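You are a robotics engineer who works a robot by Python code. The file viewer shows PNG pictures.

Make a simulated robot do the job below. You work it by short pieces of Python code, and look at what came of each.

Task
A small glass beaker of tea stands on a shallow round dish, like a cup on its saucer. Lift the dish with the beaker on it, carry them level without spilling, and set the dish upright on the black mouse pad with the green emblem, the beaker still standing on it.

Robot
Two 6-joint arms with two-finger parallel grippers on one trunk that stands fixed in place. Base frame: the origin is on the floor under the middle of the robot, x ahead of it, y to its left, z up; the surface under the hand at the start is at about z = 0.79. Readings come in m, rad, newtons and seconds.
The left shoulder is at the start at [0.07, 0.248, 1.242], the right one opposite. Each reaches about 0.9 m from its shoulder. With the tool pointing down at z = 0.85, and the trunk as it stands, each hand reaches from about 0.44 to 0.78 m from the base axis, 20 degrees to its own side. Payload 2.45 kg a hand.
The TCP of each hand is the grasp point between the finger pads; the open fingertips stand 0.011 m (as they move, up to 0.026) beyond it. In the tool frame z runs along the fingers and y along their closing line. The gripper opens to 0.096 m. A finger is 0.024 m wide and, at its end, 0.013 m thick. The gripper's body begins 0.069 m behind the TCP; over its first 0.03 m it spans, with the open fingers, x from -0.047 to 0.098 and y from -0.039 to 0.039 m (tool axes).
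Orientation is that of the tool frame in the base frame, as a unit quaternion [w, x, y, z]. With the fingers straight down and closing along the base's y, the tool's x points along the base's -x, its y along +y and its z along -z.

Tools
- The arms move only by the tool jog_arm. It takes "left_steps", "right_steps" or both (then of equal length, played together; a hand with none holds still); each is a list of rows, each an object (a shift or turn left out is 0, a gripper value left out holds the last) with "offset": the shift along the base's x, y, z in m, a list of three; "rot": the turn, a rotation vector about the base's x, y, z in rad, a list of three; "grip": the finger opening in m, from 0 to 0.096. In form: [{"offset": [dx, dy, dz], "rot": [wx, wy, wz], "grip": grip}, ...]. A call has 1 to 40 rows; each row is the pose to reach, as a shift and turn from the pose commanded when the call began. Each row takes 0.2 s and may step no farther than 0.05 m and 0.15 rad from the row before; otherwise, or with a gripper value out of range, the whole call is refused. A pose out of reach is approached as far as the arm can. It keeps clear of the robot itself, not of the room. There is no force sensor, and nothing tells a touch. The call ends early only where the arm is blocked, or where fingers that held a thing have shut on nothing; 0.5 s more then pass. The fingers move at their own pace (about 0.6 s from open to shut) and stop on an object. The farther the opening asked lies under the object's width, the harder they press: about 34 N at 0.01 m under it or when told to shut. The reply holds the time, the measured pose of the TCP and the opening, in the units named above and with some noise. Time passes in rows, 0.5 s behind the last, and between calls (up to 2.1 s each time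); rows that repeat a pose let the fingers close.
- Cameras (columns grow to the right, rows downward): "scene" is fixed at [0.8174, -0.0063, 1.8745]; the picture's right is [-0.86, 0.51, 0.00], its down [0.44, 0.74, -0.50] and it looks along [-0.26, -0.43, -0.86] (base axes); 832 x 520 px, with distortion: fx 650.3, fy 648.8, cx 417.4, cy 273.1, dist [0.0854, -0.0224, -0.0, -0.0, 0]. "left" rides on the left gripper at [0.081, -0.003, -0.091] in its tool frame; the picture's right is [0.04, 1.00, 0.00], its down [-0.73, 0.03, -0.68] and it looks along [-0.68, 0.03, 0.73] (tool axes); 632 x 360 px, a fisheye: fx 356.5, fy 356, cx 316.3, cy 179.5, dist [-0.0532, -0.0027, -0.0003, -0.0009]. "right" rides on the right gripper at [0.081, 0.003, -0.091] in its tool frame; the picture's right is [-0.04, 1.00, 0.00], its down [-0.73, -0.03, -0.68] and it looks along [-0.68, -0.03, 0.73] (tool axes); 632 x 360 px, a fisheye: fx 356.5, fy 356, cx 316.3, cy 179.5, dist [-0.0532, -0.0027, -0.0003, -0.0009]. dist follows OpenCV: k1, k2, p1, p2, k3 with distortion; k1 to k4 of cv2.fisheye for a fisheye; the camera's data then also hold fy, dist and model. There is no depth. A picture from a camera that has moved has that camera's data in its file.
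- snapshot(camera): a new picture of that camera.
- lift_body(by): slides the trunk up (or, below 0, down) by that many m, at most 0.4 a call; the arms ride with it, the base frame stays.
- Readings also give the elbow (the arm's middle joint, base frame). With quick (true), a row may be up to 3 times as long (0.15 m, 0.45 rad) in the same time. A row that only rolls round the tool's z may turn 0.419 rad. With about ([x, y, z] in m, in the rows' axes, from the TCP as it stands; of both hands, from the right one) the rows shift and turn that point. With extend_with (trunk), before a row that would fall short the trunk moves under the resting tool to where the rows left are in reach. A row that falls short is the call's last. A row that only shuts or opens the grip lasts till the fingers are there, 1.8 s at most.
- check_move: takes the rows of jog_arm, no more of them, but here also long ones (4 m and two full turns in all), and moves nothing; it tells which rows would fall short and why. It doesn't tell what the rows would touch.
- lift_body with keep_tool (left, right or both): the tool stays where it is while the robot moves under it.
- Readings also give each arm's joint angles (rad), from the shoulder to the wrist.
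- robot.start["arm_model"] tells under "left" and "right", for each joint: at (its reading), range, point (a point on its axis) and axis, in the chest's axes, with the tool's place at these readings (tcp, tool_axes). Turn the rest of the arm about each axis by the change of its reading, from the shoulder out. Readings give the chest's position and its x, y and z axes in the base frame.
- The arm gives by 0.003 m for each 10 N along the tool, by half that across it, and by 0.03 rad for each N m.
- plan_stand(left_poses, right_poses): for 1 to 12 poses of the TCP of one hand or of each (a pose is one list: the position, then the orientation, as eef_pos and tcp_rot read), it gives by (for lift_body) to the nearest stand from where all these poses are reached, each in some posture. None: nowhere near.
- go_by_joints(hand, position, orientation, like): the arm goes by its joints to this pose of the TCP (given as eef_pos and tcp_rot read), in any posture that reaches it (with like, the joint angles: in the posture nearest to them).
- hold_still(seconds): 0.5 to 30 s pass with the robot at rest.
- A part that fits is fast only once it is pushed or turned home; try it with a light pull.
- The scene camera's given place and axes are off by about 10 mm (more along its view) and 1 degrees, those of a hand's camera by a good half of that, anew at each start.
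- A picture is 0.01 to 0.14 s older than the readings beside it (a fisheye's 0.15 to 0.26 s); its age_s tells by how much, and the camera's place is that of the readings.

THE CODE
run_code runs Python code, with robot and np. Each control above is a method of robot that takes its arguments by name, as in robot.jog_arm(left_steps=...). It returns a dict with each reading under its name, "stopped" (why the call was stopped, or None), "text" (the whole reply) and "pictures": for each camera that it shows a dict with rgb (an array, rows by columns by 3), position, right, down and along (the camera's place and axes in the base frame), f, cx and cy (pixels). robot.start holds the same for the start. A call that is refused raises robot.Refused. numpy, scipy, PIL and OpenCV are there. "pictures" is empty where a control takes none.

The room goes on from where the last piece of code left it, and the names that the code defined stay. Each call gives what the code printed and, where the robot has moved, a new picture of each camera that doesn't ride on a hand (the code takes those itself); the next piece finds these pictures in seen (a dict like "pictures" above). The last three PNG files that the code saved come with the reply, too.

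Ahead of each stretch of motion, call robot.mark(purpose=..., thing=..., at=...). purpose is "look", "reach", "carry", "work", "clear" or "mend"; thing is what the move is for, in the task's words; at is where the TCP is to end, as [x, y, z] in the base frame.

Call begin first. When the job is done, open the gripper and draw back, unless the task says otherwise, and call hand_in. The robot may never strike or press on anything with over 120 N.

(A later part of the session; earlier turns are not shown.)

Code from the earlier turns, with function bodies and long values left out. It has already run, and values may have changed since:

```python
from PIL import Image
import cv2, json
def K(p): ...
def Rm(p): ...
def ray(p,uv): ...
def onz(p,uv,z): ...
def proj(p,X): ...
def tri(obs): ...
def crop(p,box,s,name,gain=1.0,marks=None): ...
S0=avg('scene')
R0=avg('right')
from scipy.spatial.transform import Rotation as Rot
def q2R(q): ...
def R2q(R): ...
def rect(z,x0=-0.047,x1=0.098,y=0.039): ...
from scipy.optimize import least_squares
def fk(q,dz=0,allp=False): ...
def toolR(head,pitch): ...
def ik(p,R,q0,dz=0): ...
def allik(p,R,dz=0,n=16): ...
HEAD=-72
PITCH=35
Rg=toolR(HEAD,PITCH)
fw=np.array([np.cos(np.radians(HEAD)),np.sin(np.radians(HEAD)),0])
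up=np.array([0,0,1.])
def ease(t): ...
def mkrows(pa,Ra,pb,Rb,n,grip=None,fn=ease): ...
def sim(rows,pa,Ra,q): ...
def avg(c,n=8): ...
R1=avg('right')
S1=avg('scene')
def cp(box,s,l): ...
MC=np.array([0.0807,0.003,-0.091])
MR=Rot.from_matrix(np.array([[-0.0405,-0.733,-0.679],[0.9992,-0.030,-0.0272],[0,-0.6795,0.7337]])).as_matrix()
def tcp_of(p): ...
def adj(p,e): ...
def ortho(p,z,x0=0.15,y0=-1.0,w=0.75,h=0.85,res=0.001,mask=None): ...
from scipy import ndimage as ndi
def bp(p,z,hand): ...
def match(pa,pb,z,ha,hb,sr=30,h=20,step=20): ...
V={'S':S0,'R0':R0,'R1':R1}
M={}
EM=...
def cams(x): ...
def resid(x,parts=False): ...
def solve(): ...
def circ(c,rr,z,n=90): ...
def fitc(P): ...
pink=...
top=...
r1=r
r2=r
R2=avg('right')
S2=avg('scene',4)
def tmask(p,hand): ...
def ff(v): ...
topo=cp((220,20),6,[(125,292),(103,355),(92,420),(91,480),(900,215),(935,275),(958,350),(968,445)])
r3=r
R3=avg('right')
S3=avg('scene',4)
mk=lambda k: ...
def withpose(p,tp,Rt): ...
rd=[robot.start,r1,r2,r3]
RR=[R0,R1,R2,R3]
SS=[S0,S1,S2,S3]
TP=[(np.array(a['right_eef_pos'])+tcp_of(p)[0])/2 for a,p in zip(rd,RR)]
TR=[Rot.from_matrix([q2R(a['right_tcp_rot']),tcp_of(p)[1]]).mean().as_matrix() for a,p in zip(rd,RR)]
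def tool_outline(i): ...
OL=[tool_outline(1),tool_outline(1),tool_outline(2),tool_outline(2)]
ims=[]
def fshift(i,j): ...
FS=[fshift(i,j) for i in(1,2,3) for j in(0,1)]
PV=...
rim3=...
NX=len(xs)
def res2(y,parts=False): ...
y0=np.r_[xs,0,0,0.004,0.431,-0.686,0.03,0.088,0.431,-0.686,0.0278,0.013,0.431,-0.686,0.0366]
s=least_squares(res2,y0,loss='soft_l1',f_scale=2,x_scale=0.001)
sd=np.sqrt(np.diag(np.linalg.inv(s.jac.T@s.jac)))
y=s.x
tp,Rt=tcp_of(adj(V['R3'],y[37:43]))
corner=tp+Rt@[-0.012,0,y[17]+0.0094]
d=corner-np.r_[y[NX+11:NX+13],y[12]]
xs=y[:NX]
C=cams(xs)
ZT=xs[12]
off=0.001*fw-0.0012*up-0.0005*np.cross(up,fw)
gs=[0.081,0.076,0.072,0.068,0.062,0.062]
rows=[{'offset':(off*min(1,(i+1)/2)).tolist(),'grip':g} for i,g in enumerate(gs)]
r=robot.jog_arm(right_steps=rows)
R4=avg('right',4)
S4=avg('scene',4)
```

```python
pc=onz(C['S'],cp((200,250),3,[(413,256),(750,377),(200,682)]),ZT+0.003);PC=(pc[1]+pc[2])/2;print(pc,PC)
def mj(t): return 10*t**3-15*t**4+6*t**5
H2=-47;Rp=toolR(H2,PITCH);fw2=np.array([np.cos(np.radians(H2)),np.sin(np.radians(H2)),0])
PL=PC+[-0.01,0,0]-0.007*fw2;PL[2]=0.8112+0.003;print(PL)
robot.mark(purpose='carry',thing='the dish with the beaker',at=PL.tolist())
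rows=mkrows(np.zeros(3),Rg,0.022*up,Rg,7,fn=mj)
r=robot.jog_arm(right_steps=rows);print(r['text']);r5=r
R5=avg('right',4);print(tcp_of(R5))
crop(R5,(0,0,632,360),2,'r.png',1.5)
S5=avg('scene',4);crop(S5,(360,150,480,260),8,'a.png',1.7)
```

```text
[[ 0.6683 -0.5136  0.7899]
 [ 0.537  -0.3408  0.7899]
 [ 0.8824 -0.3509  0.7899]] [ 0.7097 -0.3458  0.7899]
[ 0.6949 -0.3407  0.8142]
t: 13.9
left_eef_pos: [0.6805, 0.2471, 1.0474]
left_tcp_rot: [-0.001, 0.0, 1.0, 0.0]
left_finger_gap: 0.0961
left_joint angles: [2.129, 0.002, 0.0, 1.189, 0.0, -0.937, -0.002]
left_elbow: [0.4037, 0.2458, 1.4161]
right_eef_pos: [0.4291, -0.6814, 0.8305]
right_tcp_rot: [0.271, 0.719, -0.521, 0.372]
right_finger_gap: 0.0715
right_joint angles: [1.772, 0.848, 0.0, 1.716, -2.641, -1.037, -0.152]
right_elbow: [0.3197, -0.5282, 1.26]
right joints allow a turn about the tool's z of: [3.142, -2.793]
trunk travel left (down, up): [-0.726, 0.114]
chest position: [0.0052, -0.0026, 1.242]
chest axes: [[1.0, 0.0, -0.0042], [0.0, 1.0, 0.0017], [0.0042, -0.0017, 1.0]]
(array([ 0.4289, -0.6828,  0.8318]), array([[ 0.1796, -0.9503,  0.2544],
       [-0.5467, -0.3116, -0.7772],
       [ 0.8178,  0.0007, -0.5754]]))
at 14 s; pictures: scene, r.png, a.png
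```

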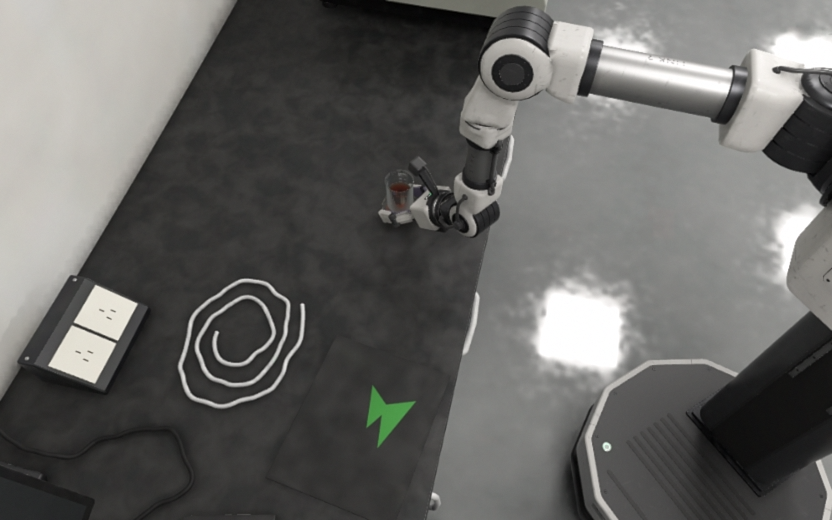

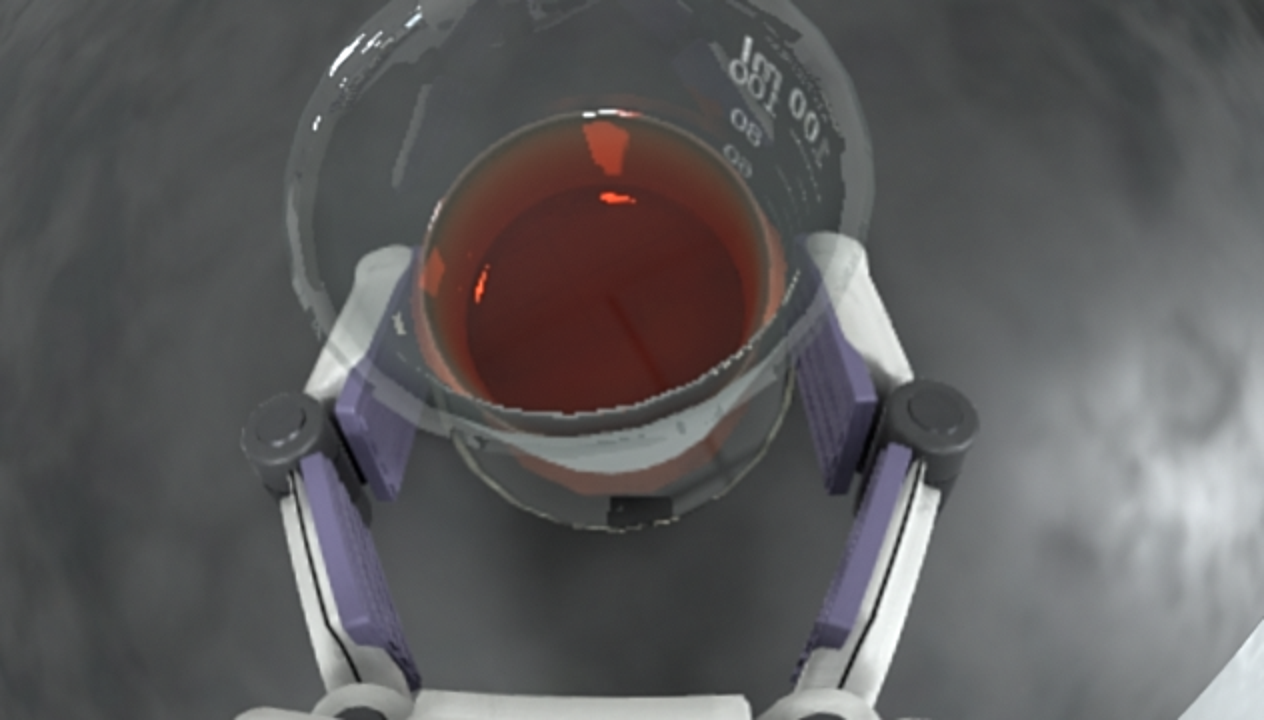

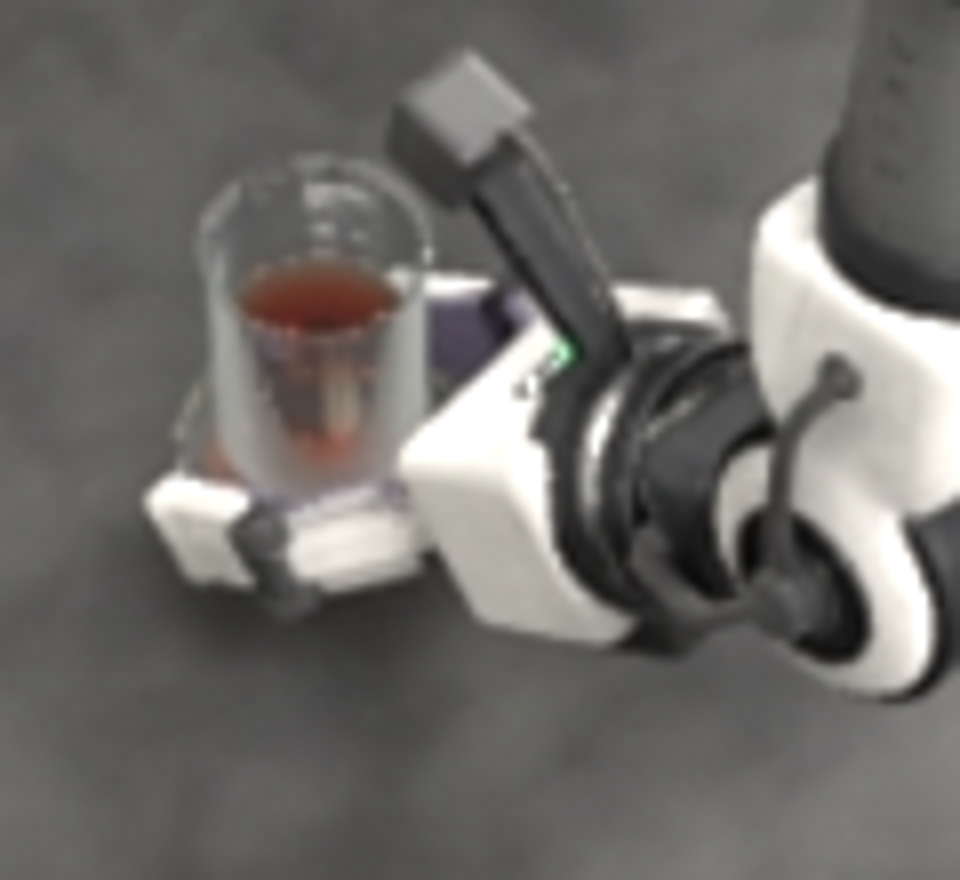

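```python
cur=(np.array(r['right_eef_pos'])+tcp_of(R5)[0])/2
tgt=PL+0.016*up;n=28;rows=[]
for i in range(1,n+1):
    t=i/n;s_=mj(t)
    bump=0.04*(mj(min(1,t/0.3))-mj(max(0,(t-0.65)/0.35)))
    rows.append({'offset':((tgt-cur)*s_+bump*up).tolist(),'rot':[0,0,float(np.radians(H2-HEAD)*s_)]})
sim(rows[::3],cur,Rg,np.array(r['right_joint angles']))
ck=robot.check_move(right_steps=rows)['text'];print(ck)
if 'every row is in reach' in ck:
    robot.mark(purpose='carry',thing='the dish with the beaker',at=PL.tolist())
    r=robot.jog_arm(right_steps=rows);print(r['text']);r6=r
    R6=avg('right',6);print(tcp_of(R6))
    crop(R6,(0,0,632,360),2,'r.png',1.5)
    S6=avg('scene',4);crop(S6,(310,340,470,470),7,'a.png',1.7)
```

```text
[ 1.76  0.83  0.    1.7  -2.63 -1.02 -0.15] 0.0 [ 0.3246 -0.5273  1.2585] [ 0.3769 -0.5209  0.9502]
[ 1.82  0.85  0.    1.74 -2.62 -1.05 -0.2 ] 0.0 [ 0.3188 -0.5312  1.2738] [ 0.3813 -0.5137  0.9678]
[ 1.88  0.8   0.    1.8  -2.59 -1.08 -0.22] 0.0 [ 0.3305 -0.5176  1.2923] [ 0.3971 -0.4882  0.9881]
[ 1.85  0.62  0.    1.81 -2.51 -1.05 -0.16] 0.0 [ 0.3727 -0.4681  1.2967] [ 0.4253 -0.4435  0.9894]
[ 1.82  0.41  0.    1.77 -2.41 -1.   -0.12] 0.0 [ 0.4126 -0.398   1.2977] [ 0.4627 -0.3858  0.9892]
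[ 1.8   0.21  0.    1.68 -2.28 -0.92 -0.14] 0.0 [ 0.436  -0.3263  1.2945] [ 0.503  -0.3256  0.989 ]
[ 1.77  0.06  0.    1.56 -2.16 -0.84 -0.22] 0.0 [ 0.4445 -0.2714  1.2868] [ 0.5391 -0.2733  0.9886]
[ 1.72 -0.03  0.    1.43 -2.07 -0.79 -0.31] 0.0 [ 0.4469 -0.2391  1.2665] [ 0.5649 -0.2371  0.9769]
[ 1.65 -0.06  0.    1.32 -2.02 -0.78 -0.36] 0.0 [ 0.4471 -0.2264  1.2398] [ 0.5773 -0.2198  0.9555]
[ 1.63 -0.06  0.    1.29 -2.01 -0.77 -0.38] 0.0 [ 0.4468 -0.2245  1.2318] [ 0.5795 -0.2168  0.9487]
every row is in reach
t: 20.3
left_eef_pos: [0.6805, 0.2479, 1.0453]
left_tcp_rot: [-0.001, 0.0, 1.0, 0.0]
left_finger_gap: 0.0961
left_joint angles: [2.133, 0.0, 0.0, 1.194, 0.0, -0.935, 0.0]
left_elbow: [0.4042, 0.2478, 1.4172]
right_eef_pos: [0.6962, -0.339, 0.831]
right_tcp_rot: [0.183, 0.813, -0.354, 0.423]
right_finger_gap: 0.0715
right_joint angles: [1.642, -0.068, 0.0, 1.312, -2.023, -0.78, -0.351]
right_elbow: [0.4449, -0.223, 1.2372]
right joints allow a turn about the tool's z of: [3.316, -2.618]
trunk travel left (down, up): [-0.726, 0.114]
chest position: [0.0066, -0.0008, 1.2418]
chest axes: [[1.0, 0.0, -0.0052], [0.0, 1.0, 0.0], [0.0052, 0.0, 1.0]]
(array([ 0.6969, -0.3398,  0.8305]), array([[ 0.3905, -0.7313,  0.5592],
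       [-0.4193, -0.682 , -0.5992],
       [ 0.8196, -0.0003, -0.5731]]))
at 20 s; pictures: scene, r.png, a.png
```

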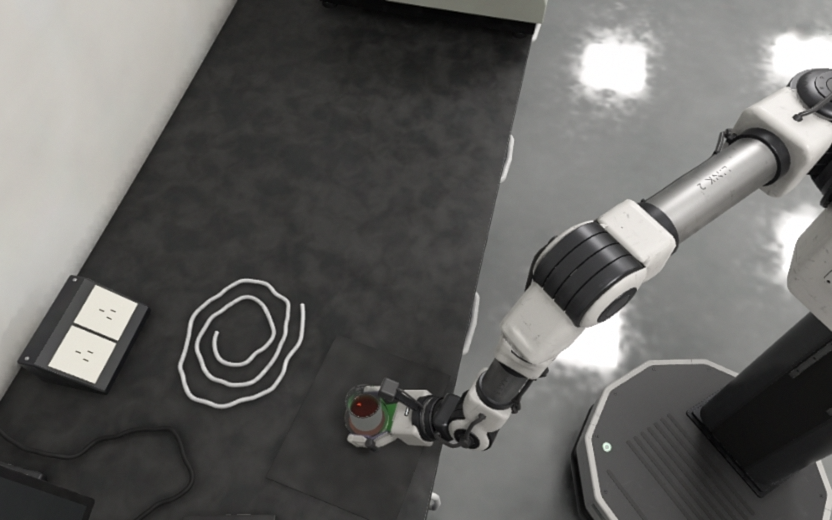

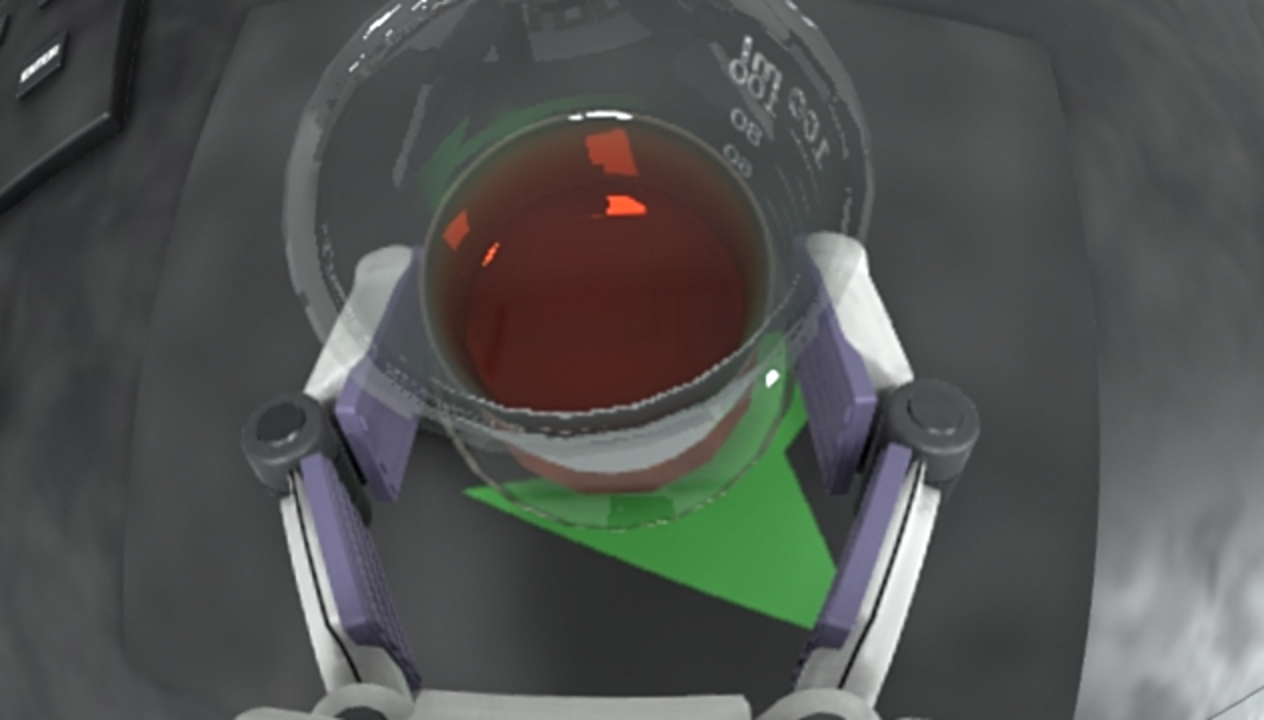

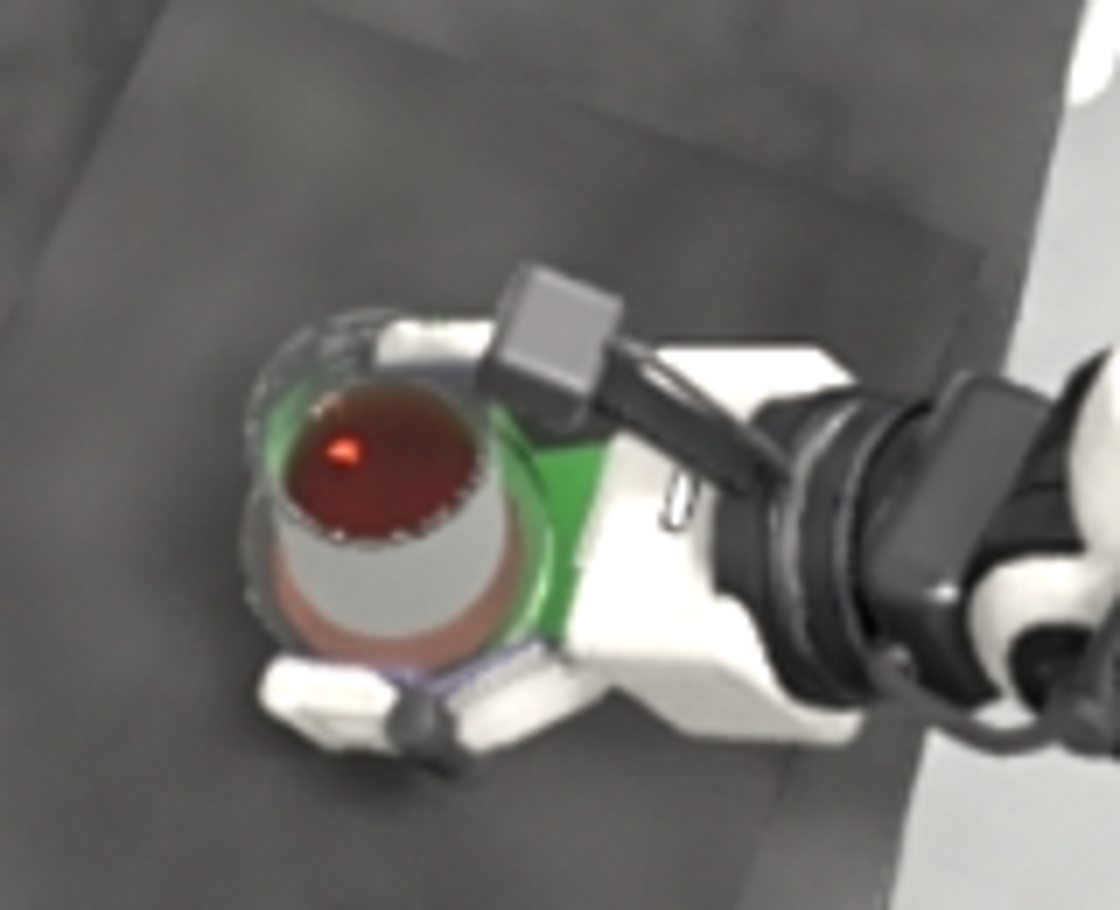

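```python
c6=adj(R6,xs[:6])
print(onz(c6,cp((0,0),2,[(1046,42),(250,8),(461,490),(785,452)]),ZT+0.003));print(pc[[0,2]],onz(C['S'],EM['S'][[3,1]],ZT+0.003))
cur=(np.array(r['right_eef_pos'])+tcp_of(R6)[0])/2
dz=0.8146-0.0016-cur[2];print(dz)
robot.mark(purpose='carry',thing='the dish with the beaker',at=[cur[0],cur[1],0.8146])
rows=[{'offset':[0,0,dz*s_]} for s_ in [0.06,0.22,0.43,0.62,0.76,0.86,0.93,0.98,1.0]]
r=robot.jog_arm(right_steps=rows);print(r['text']);r7=r
R7=avg('right',6);print(tcp_of(R7))
crop(R7,(0,0,632,360),2,'r.png',1.5)
S7=avg('scene',4);crop(S7,(310,340,470,470),7,'a.png',1.7)
```

```text
[[ 0.6696 -0.519   0.7899]
 [ 0.8843 -0.3531  0.7899]
 [ 0.709  -0.2989  0.7899]
 [ 0.6595 -0.3553  0.7899]]
[[ 0.6683 -0.5136  0.7899]
 [ 0.8824 -0.3509  0.7899]] [[ 0.7089 -0.2958  0.7899]
 [ 0.6584 -0.3556  0.7899]]
-0.017755649270499774
t: 22.2
left_eef_pos: [0.6803, 0.248, 1.0455]
left_tcp_rot: [-0.001, 0.0, 1.0, 0.0]
left_finger_gap: 0.0961
left_joint angles: [2.133, 0.0, 0.0, 1.194, 0.0, -0.935, 0.0]
left_elbow: [0.4042, 0.2478, 1.4172]
right_eef_pos: [0.6957, -0.3385, 0.8142]
right_tcp_rot: [0.184, 0.814, -0.354, 0.423]
right_finger_gap: 0.0715
right_joint angles: [1.597, -0.066, 0.0, 1.267, -2.025, -0.784, -0.354]
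right_elbow: [0.4477, -0.2232, 1.2227]
right joints allow a turn about the tool's z of: [3.316, -2.618]
trunk travel left (down, up): [-0.726, 0.114]
chest position: [0.0063, -0.0007, 1.2419]
chest axes: [[1.0, 0.0, -0.005], [0.0, 1.0, -0.0001], [0.005, 0.0001, 1.0]]
(array([ 0.6953, -0.3399,  0.8147]), array([[ 0.3909, -0.7301,  0.5604],
       [-0.4194, -0.6834, -0.5976],
       [ 0.8193, -0.0013, -0.5734]]))
at 22 s; pictures: scene, r.png, a.png
```

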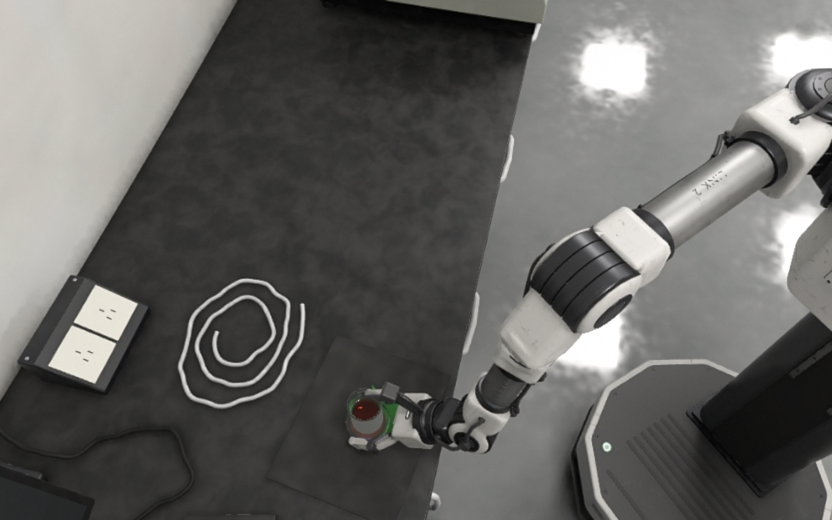

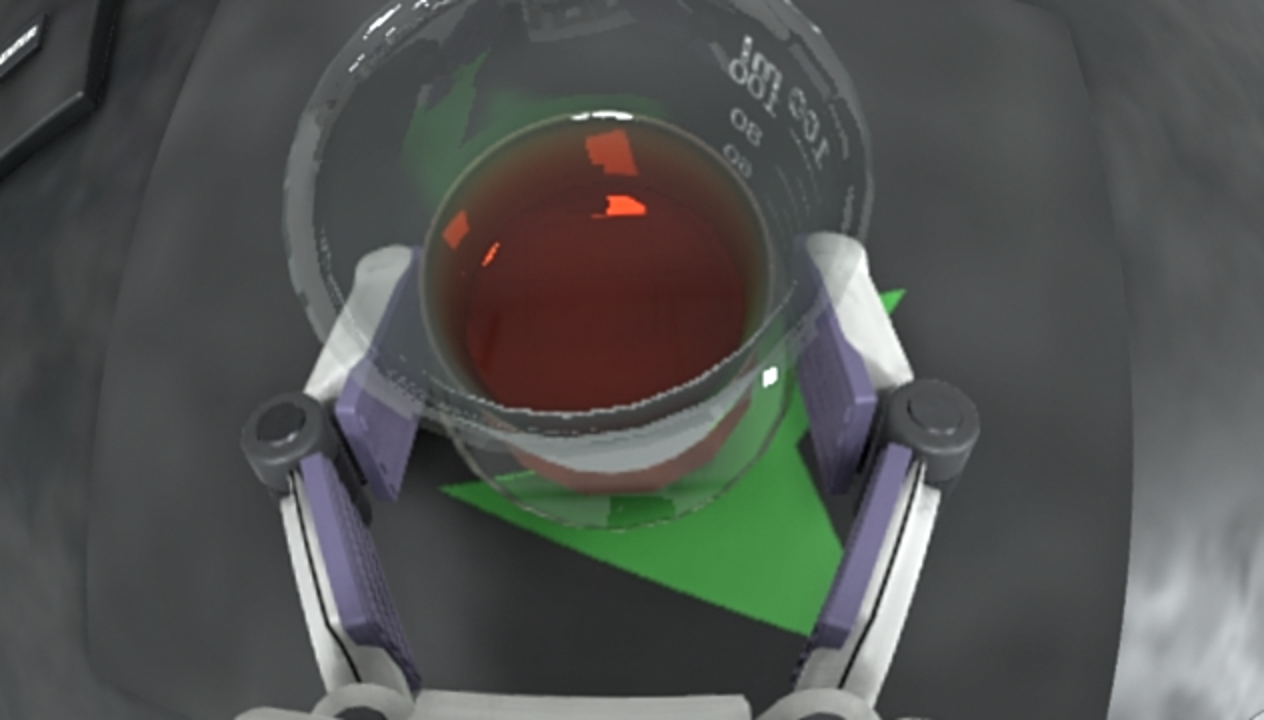

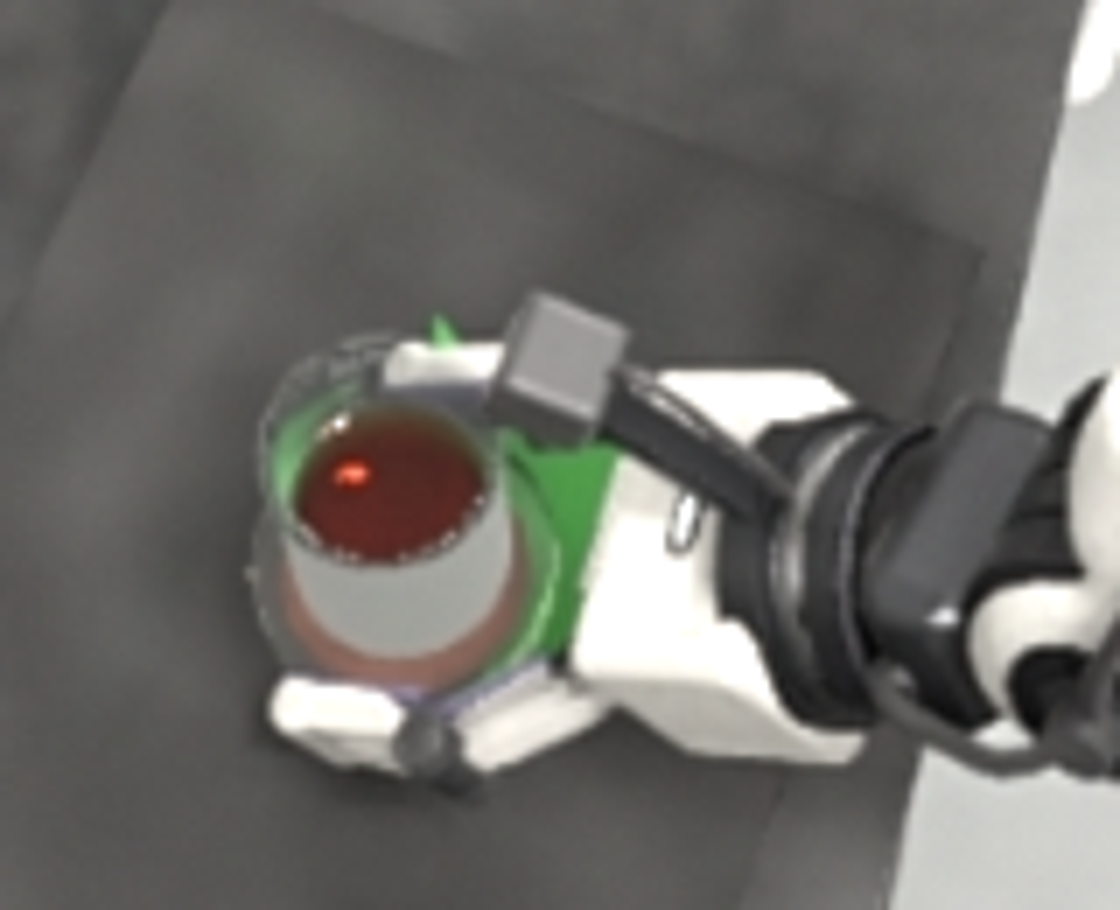

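```python
E=np.mean([onz(C[k],EM[k],ZT+xs[13]) for k in('S','R0')],0)
c7=adj(R7,xs[:6]);a=onz(c7,cp((0,0),2,[(908,288),(797,443),(438,488)]),c7['position'][2]-1)
for (i,j),(k,l) in [((0,2),(0,3)),((1,2),(1,3))]:
    print('cam over pad',np.linalg.norm(E[k]-E[l])/np.linalg.norm(a[i]-a[j]))
L=onz(c7,cp((0,0),2,[(113,320),(95,450),(86,580)]),c7['position'][2]-1);Rr=onz(c7,cp((0,0),2,[(1129,350),(1134,480),(1125,620)]),c7['position'][2]-1)
u=pc[2]-pc[0];W=np.linalg.norm(u);print('by pad width',W,W/((L.mean(0)-Rr.mean(0))@u/W))
print('cam over table at grasp',adj(R4,xs[:6])['position'][2]-ZT,C['R3']['position'][2]-ZT)
```

```text
cam over pad 0.1464434826764859
cam over pad 0.1490642539097739
by pad width 0.26890124878955546 0.14344642466856627
cam over table at grasp 0.144536240748126 0.145451591694309
at 22 s; pictures: none, as the robot has not moved
```

```python
cur=np.array(r['right_eef_pos']);back=-0.125*fw2+0.12*up
rows=[{'grip':g} for g in [0.068,0.073,0.080,0.090,0.092]]
n=10
rows+=[{'offset':(back*mj(i/n)).tolist(),'grip':0.096} for i in range(1,n+1)]
ck=robot.check_move(right_steps=rows)['text'];print(ck)
if 'every row is in reach' in ck:
    robot.mark(purpose='clear',thing='the dish with the beaker',at=(cur+back).tolist())
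    r=robot.jog_arm(right_steps=rows);print(r['text'])
    R8=avg('right',4);crop(R8,(0,0,632,360),2,'r.png',1.5)
    S8=avg('scene',4);crop(S8,(250,320,480,520),5,'a.png',1.9)
```

```text
every row is in reach
t: 26.0
left_eef_pos: [0.6806, 0.2484, 1.0451]
left_tcp_rot: [-0.001, 0.0, 1.0, 0.0]
left_finger_gap: 0.0961
left_joint angles: [2.131, 0.0, 0.0, 1.19, 0.0, -0.937, 0.0]
left_elbow: [0.4053, 0.2477, 1.414]
right_eef_pos: [0.611, -0.2473, 0.9329]
right_tcp_rot: [0.185, 0.815, -0.353, 0.421]
right_finger_gap: 0.0956
right_joint angles: [1.986, -0.38, 0.0, 1.806, -1.881, -0.766, -0.119]
right_elbow: [0.4, -0.1084, 1.3564]
right joints allow a turn about the tool's z of: [3.142, -2.793]
trunk travel left (down, up): [-0.726, 0.114]
chest position: [0.0057, 0.0001, 1.2412]
chest axes: [[1.0, 0.0, -0.0048], [0.0, 1.0, -0.0005], [0.0048, 0.0005, 1.0]]
at 26 s; pictures: scene, r.png, a.png
```

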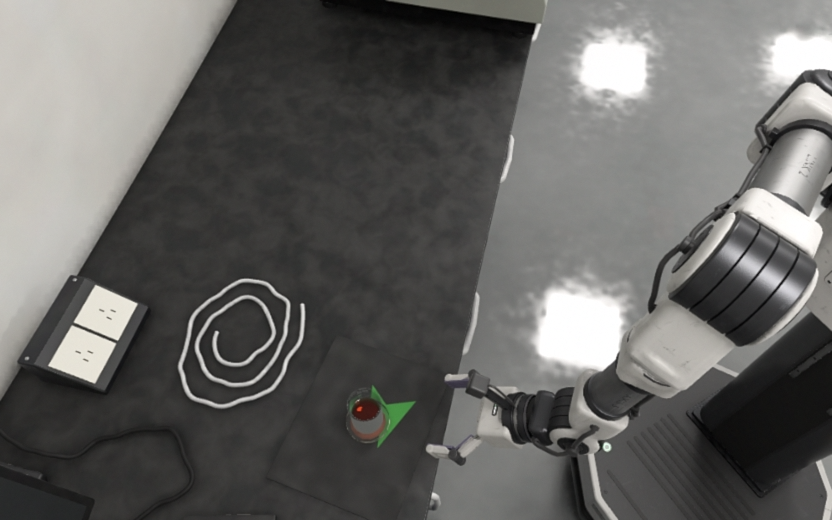

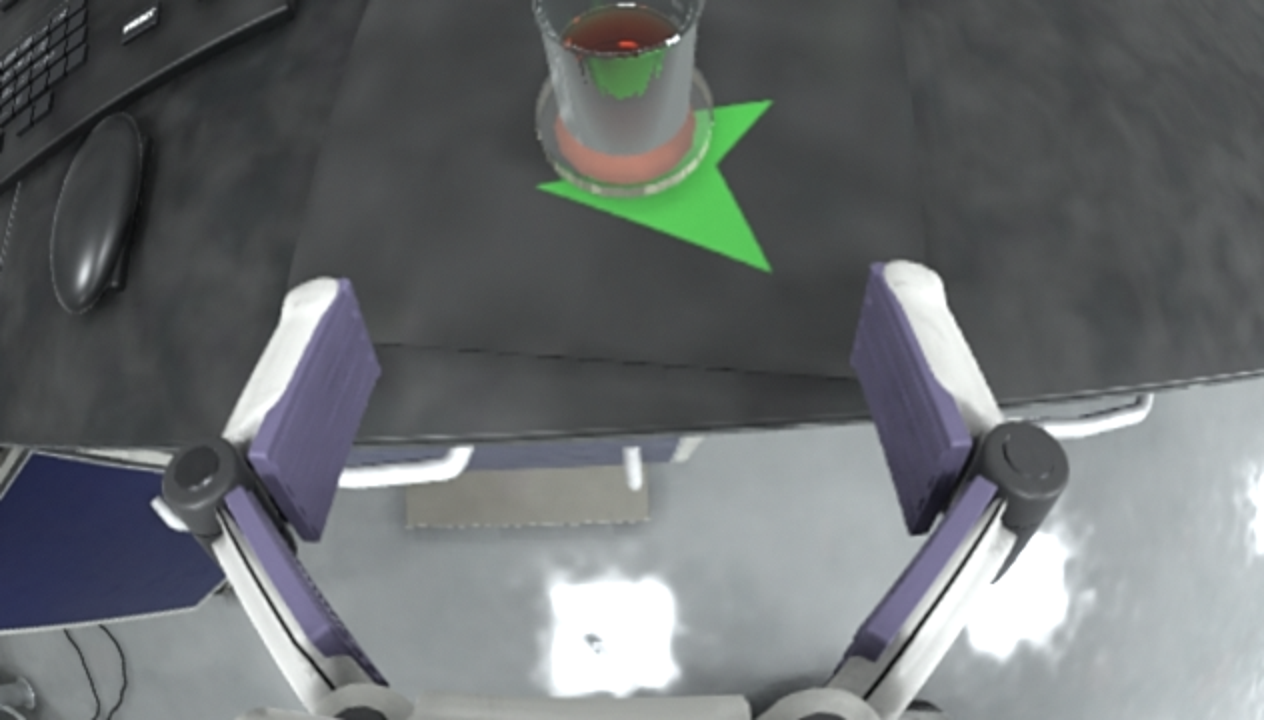

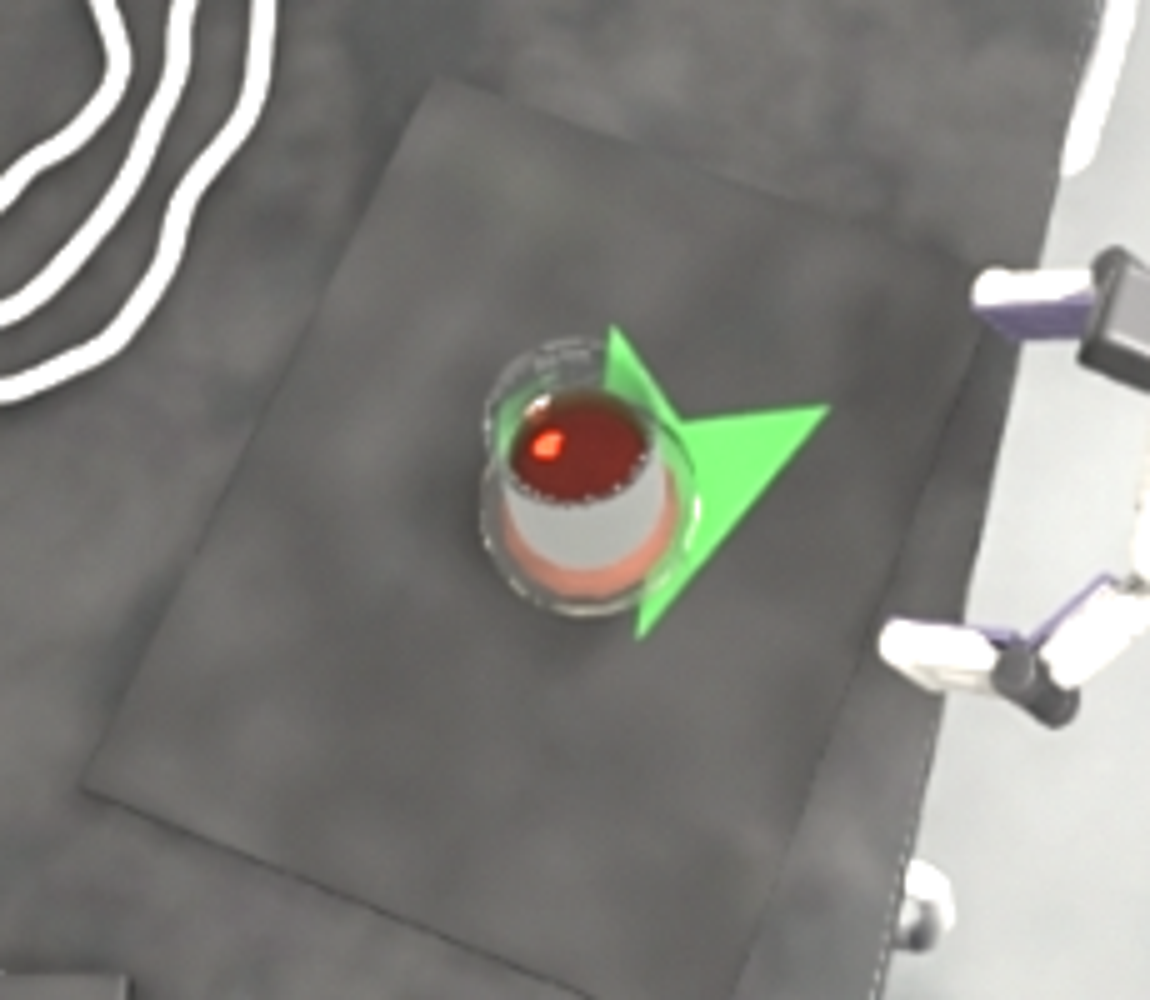

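Request:
hand_in()

```text
Handed in.
```

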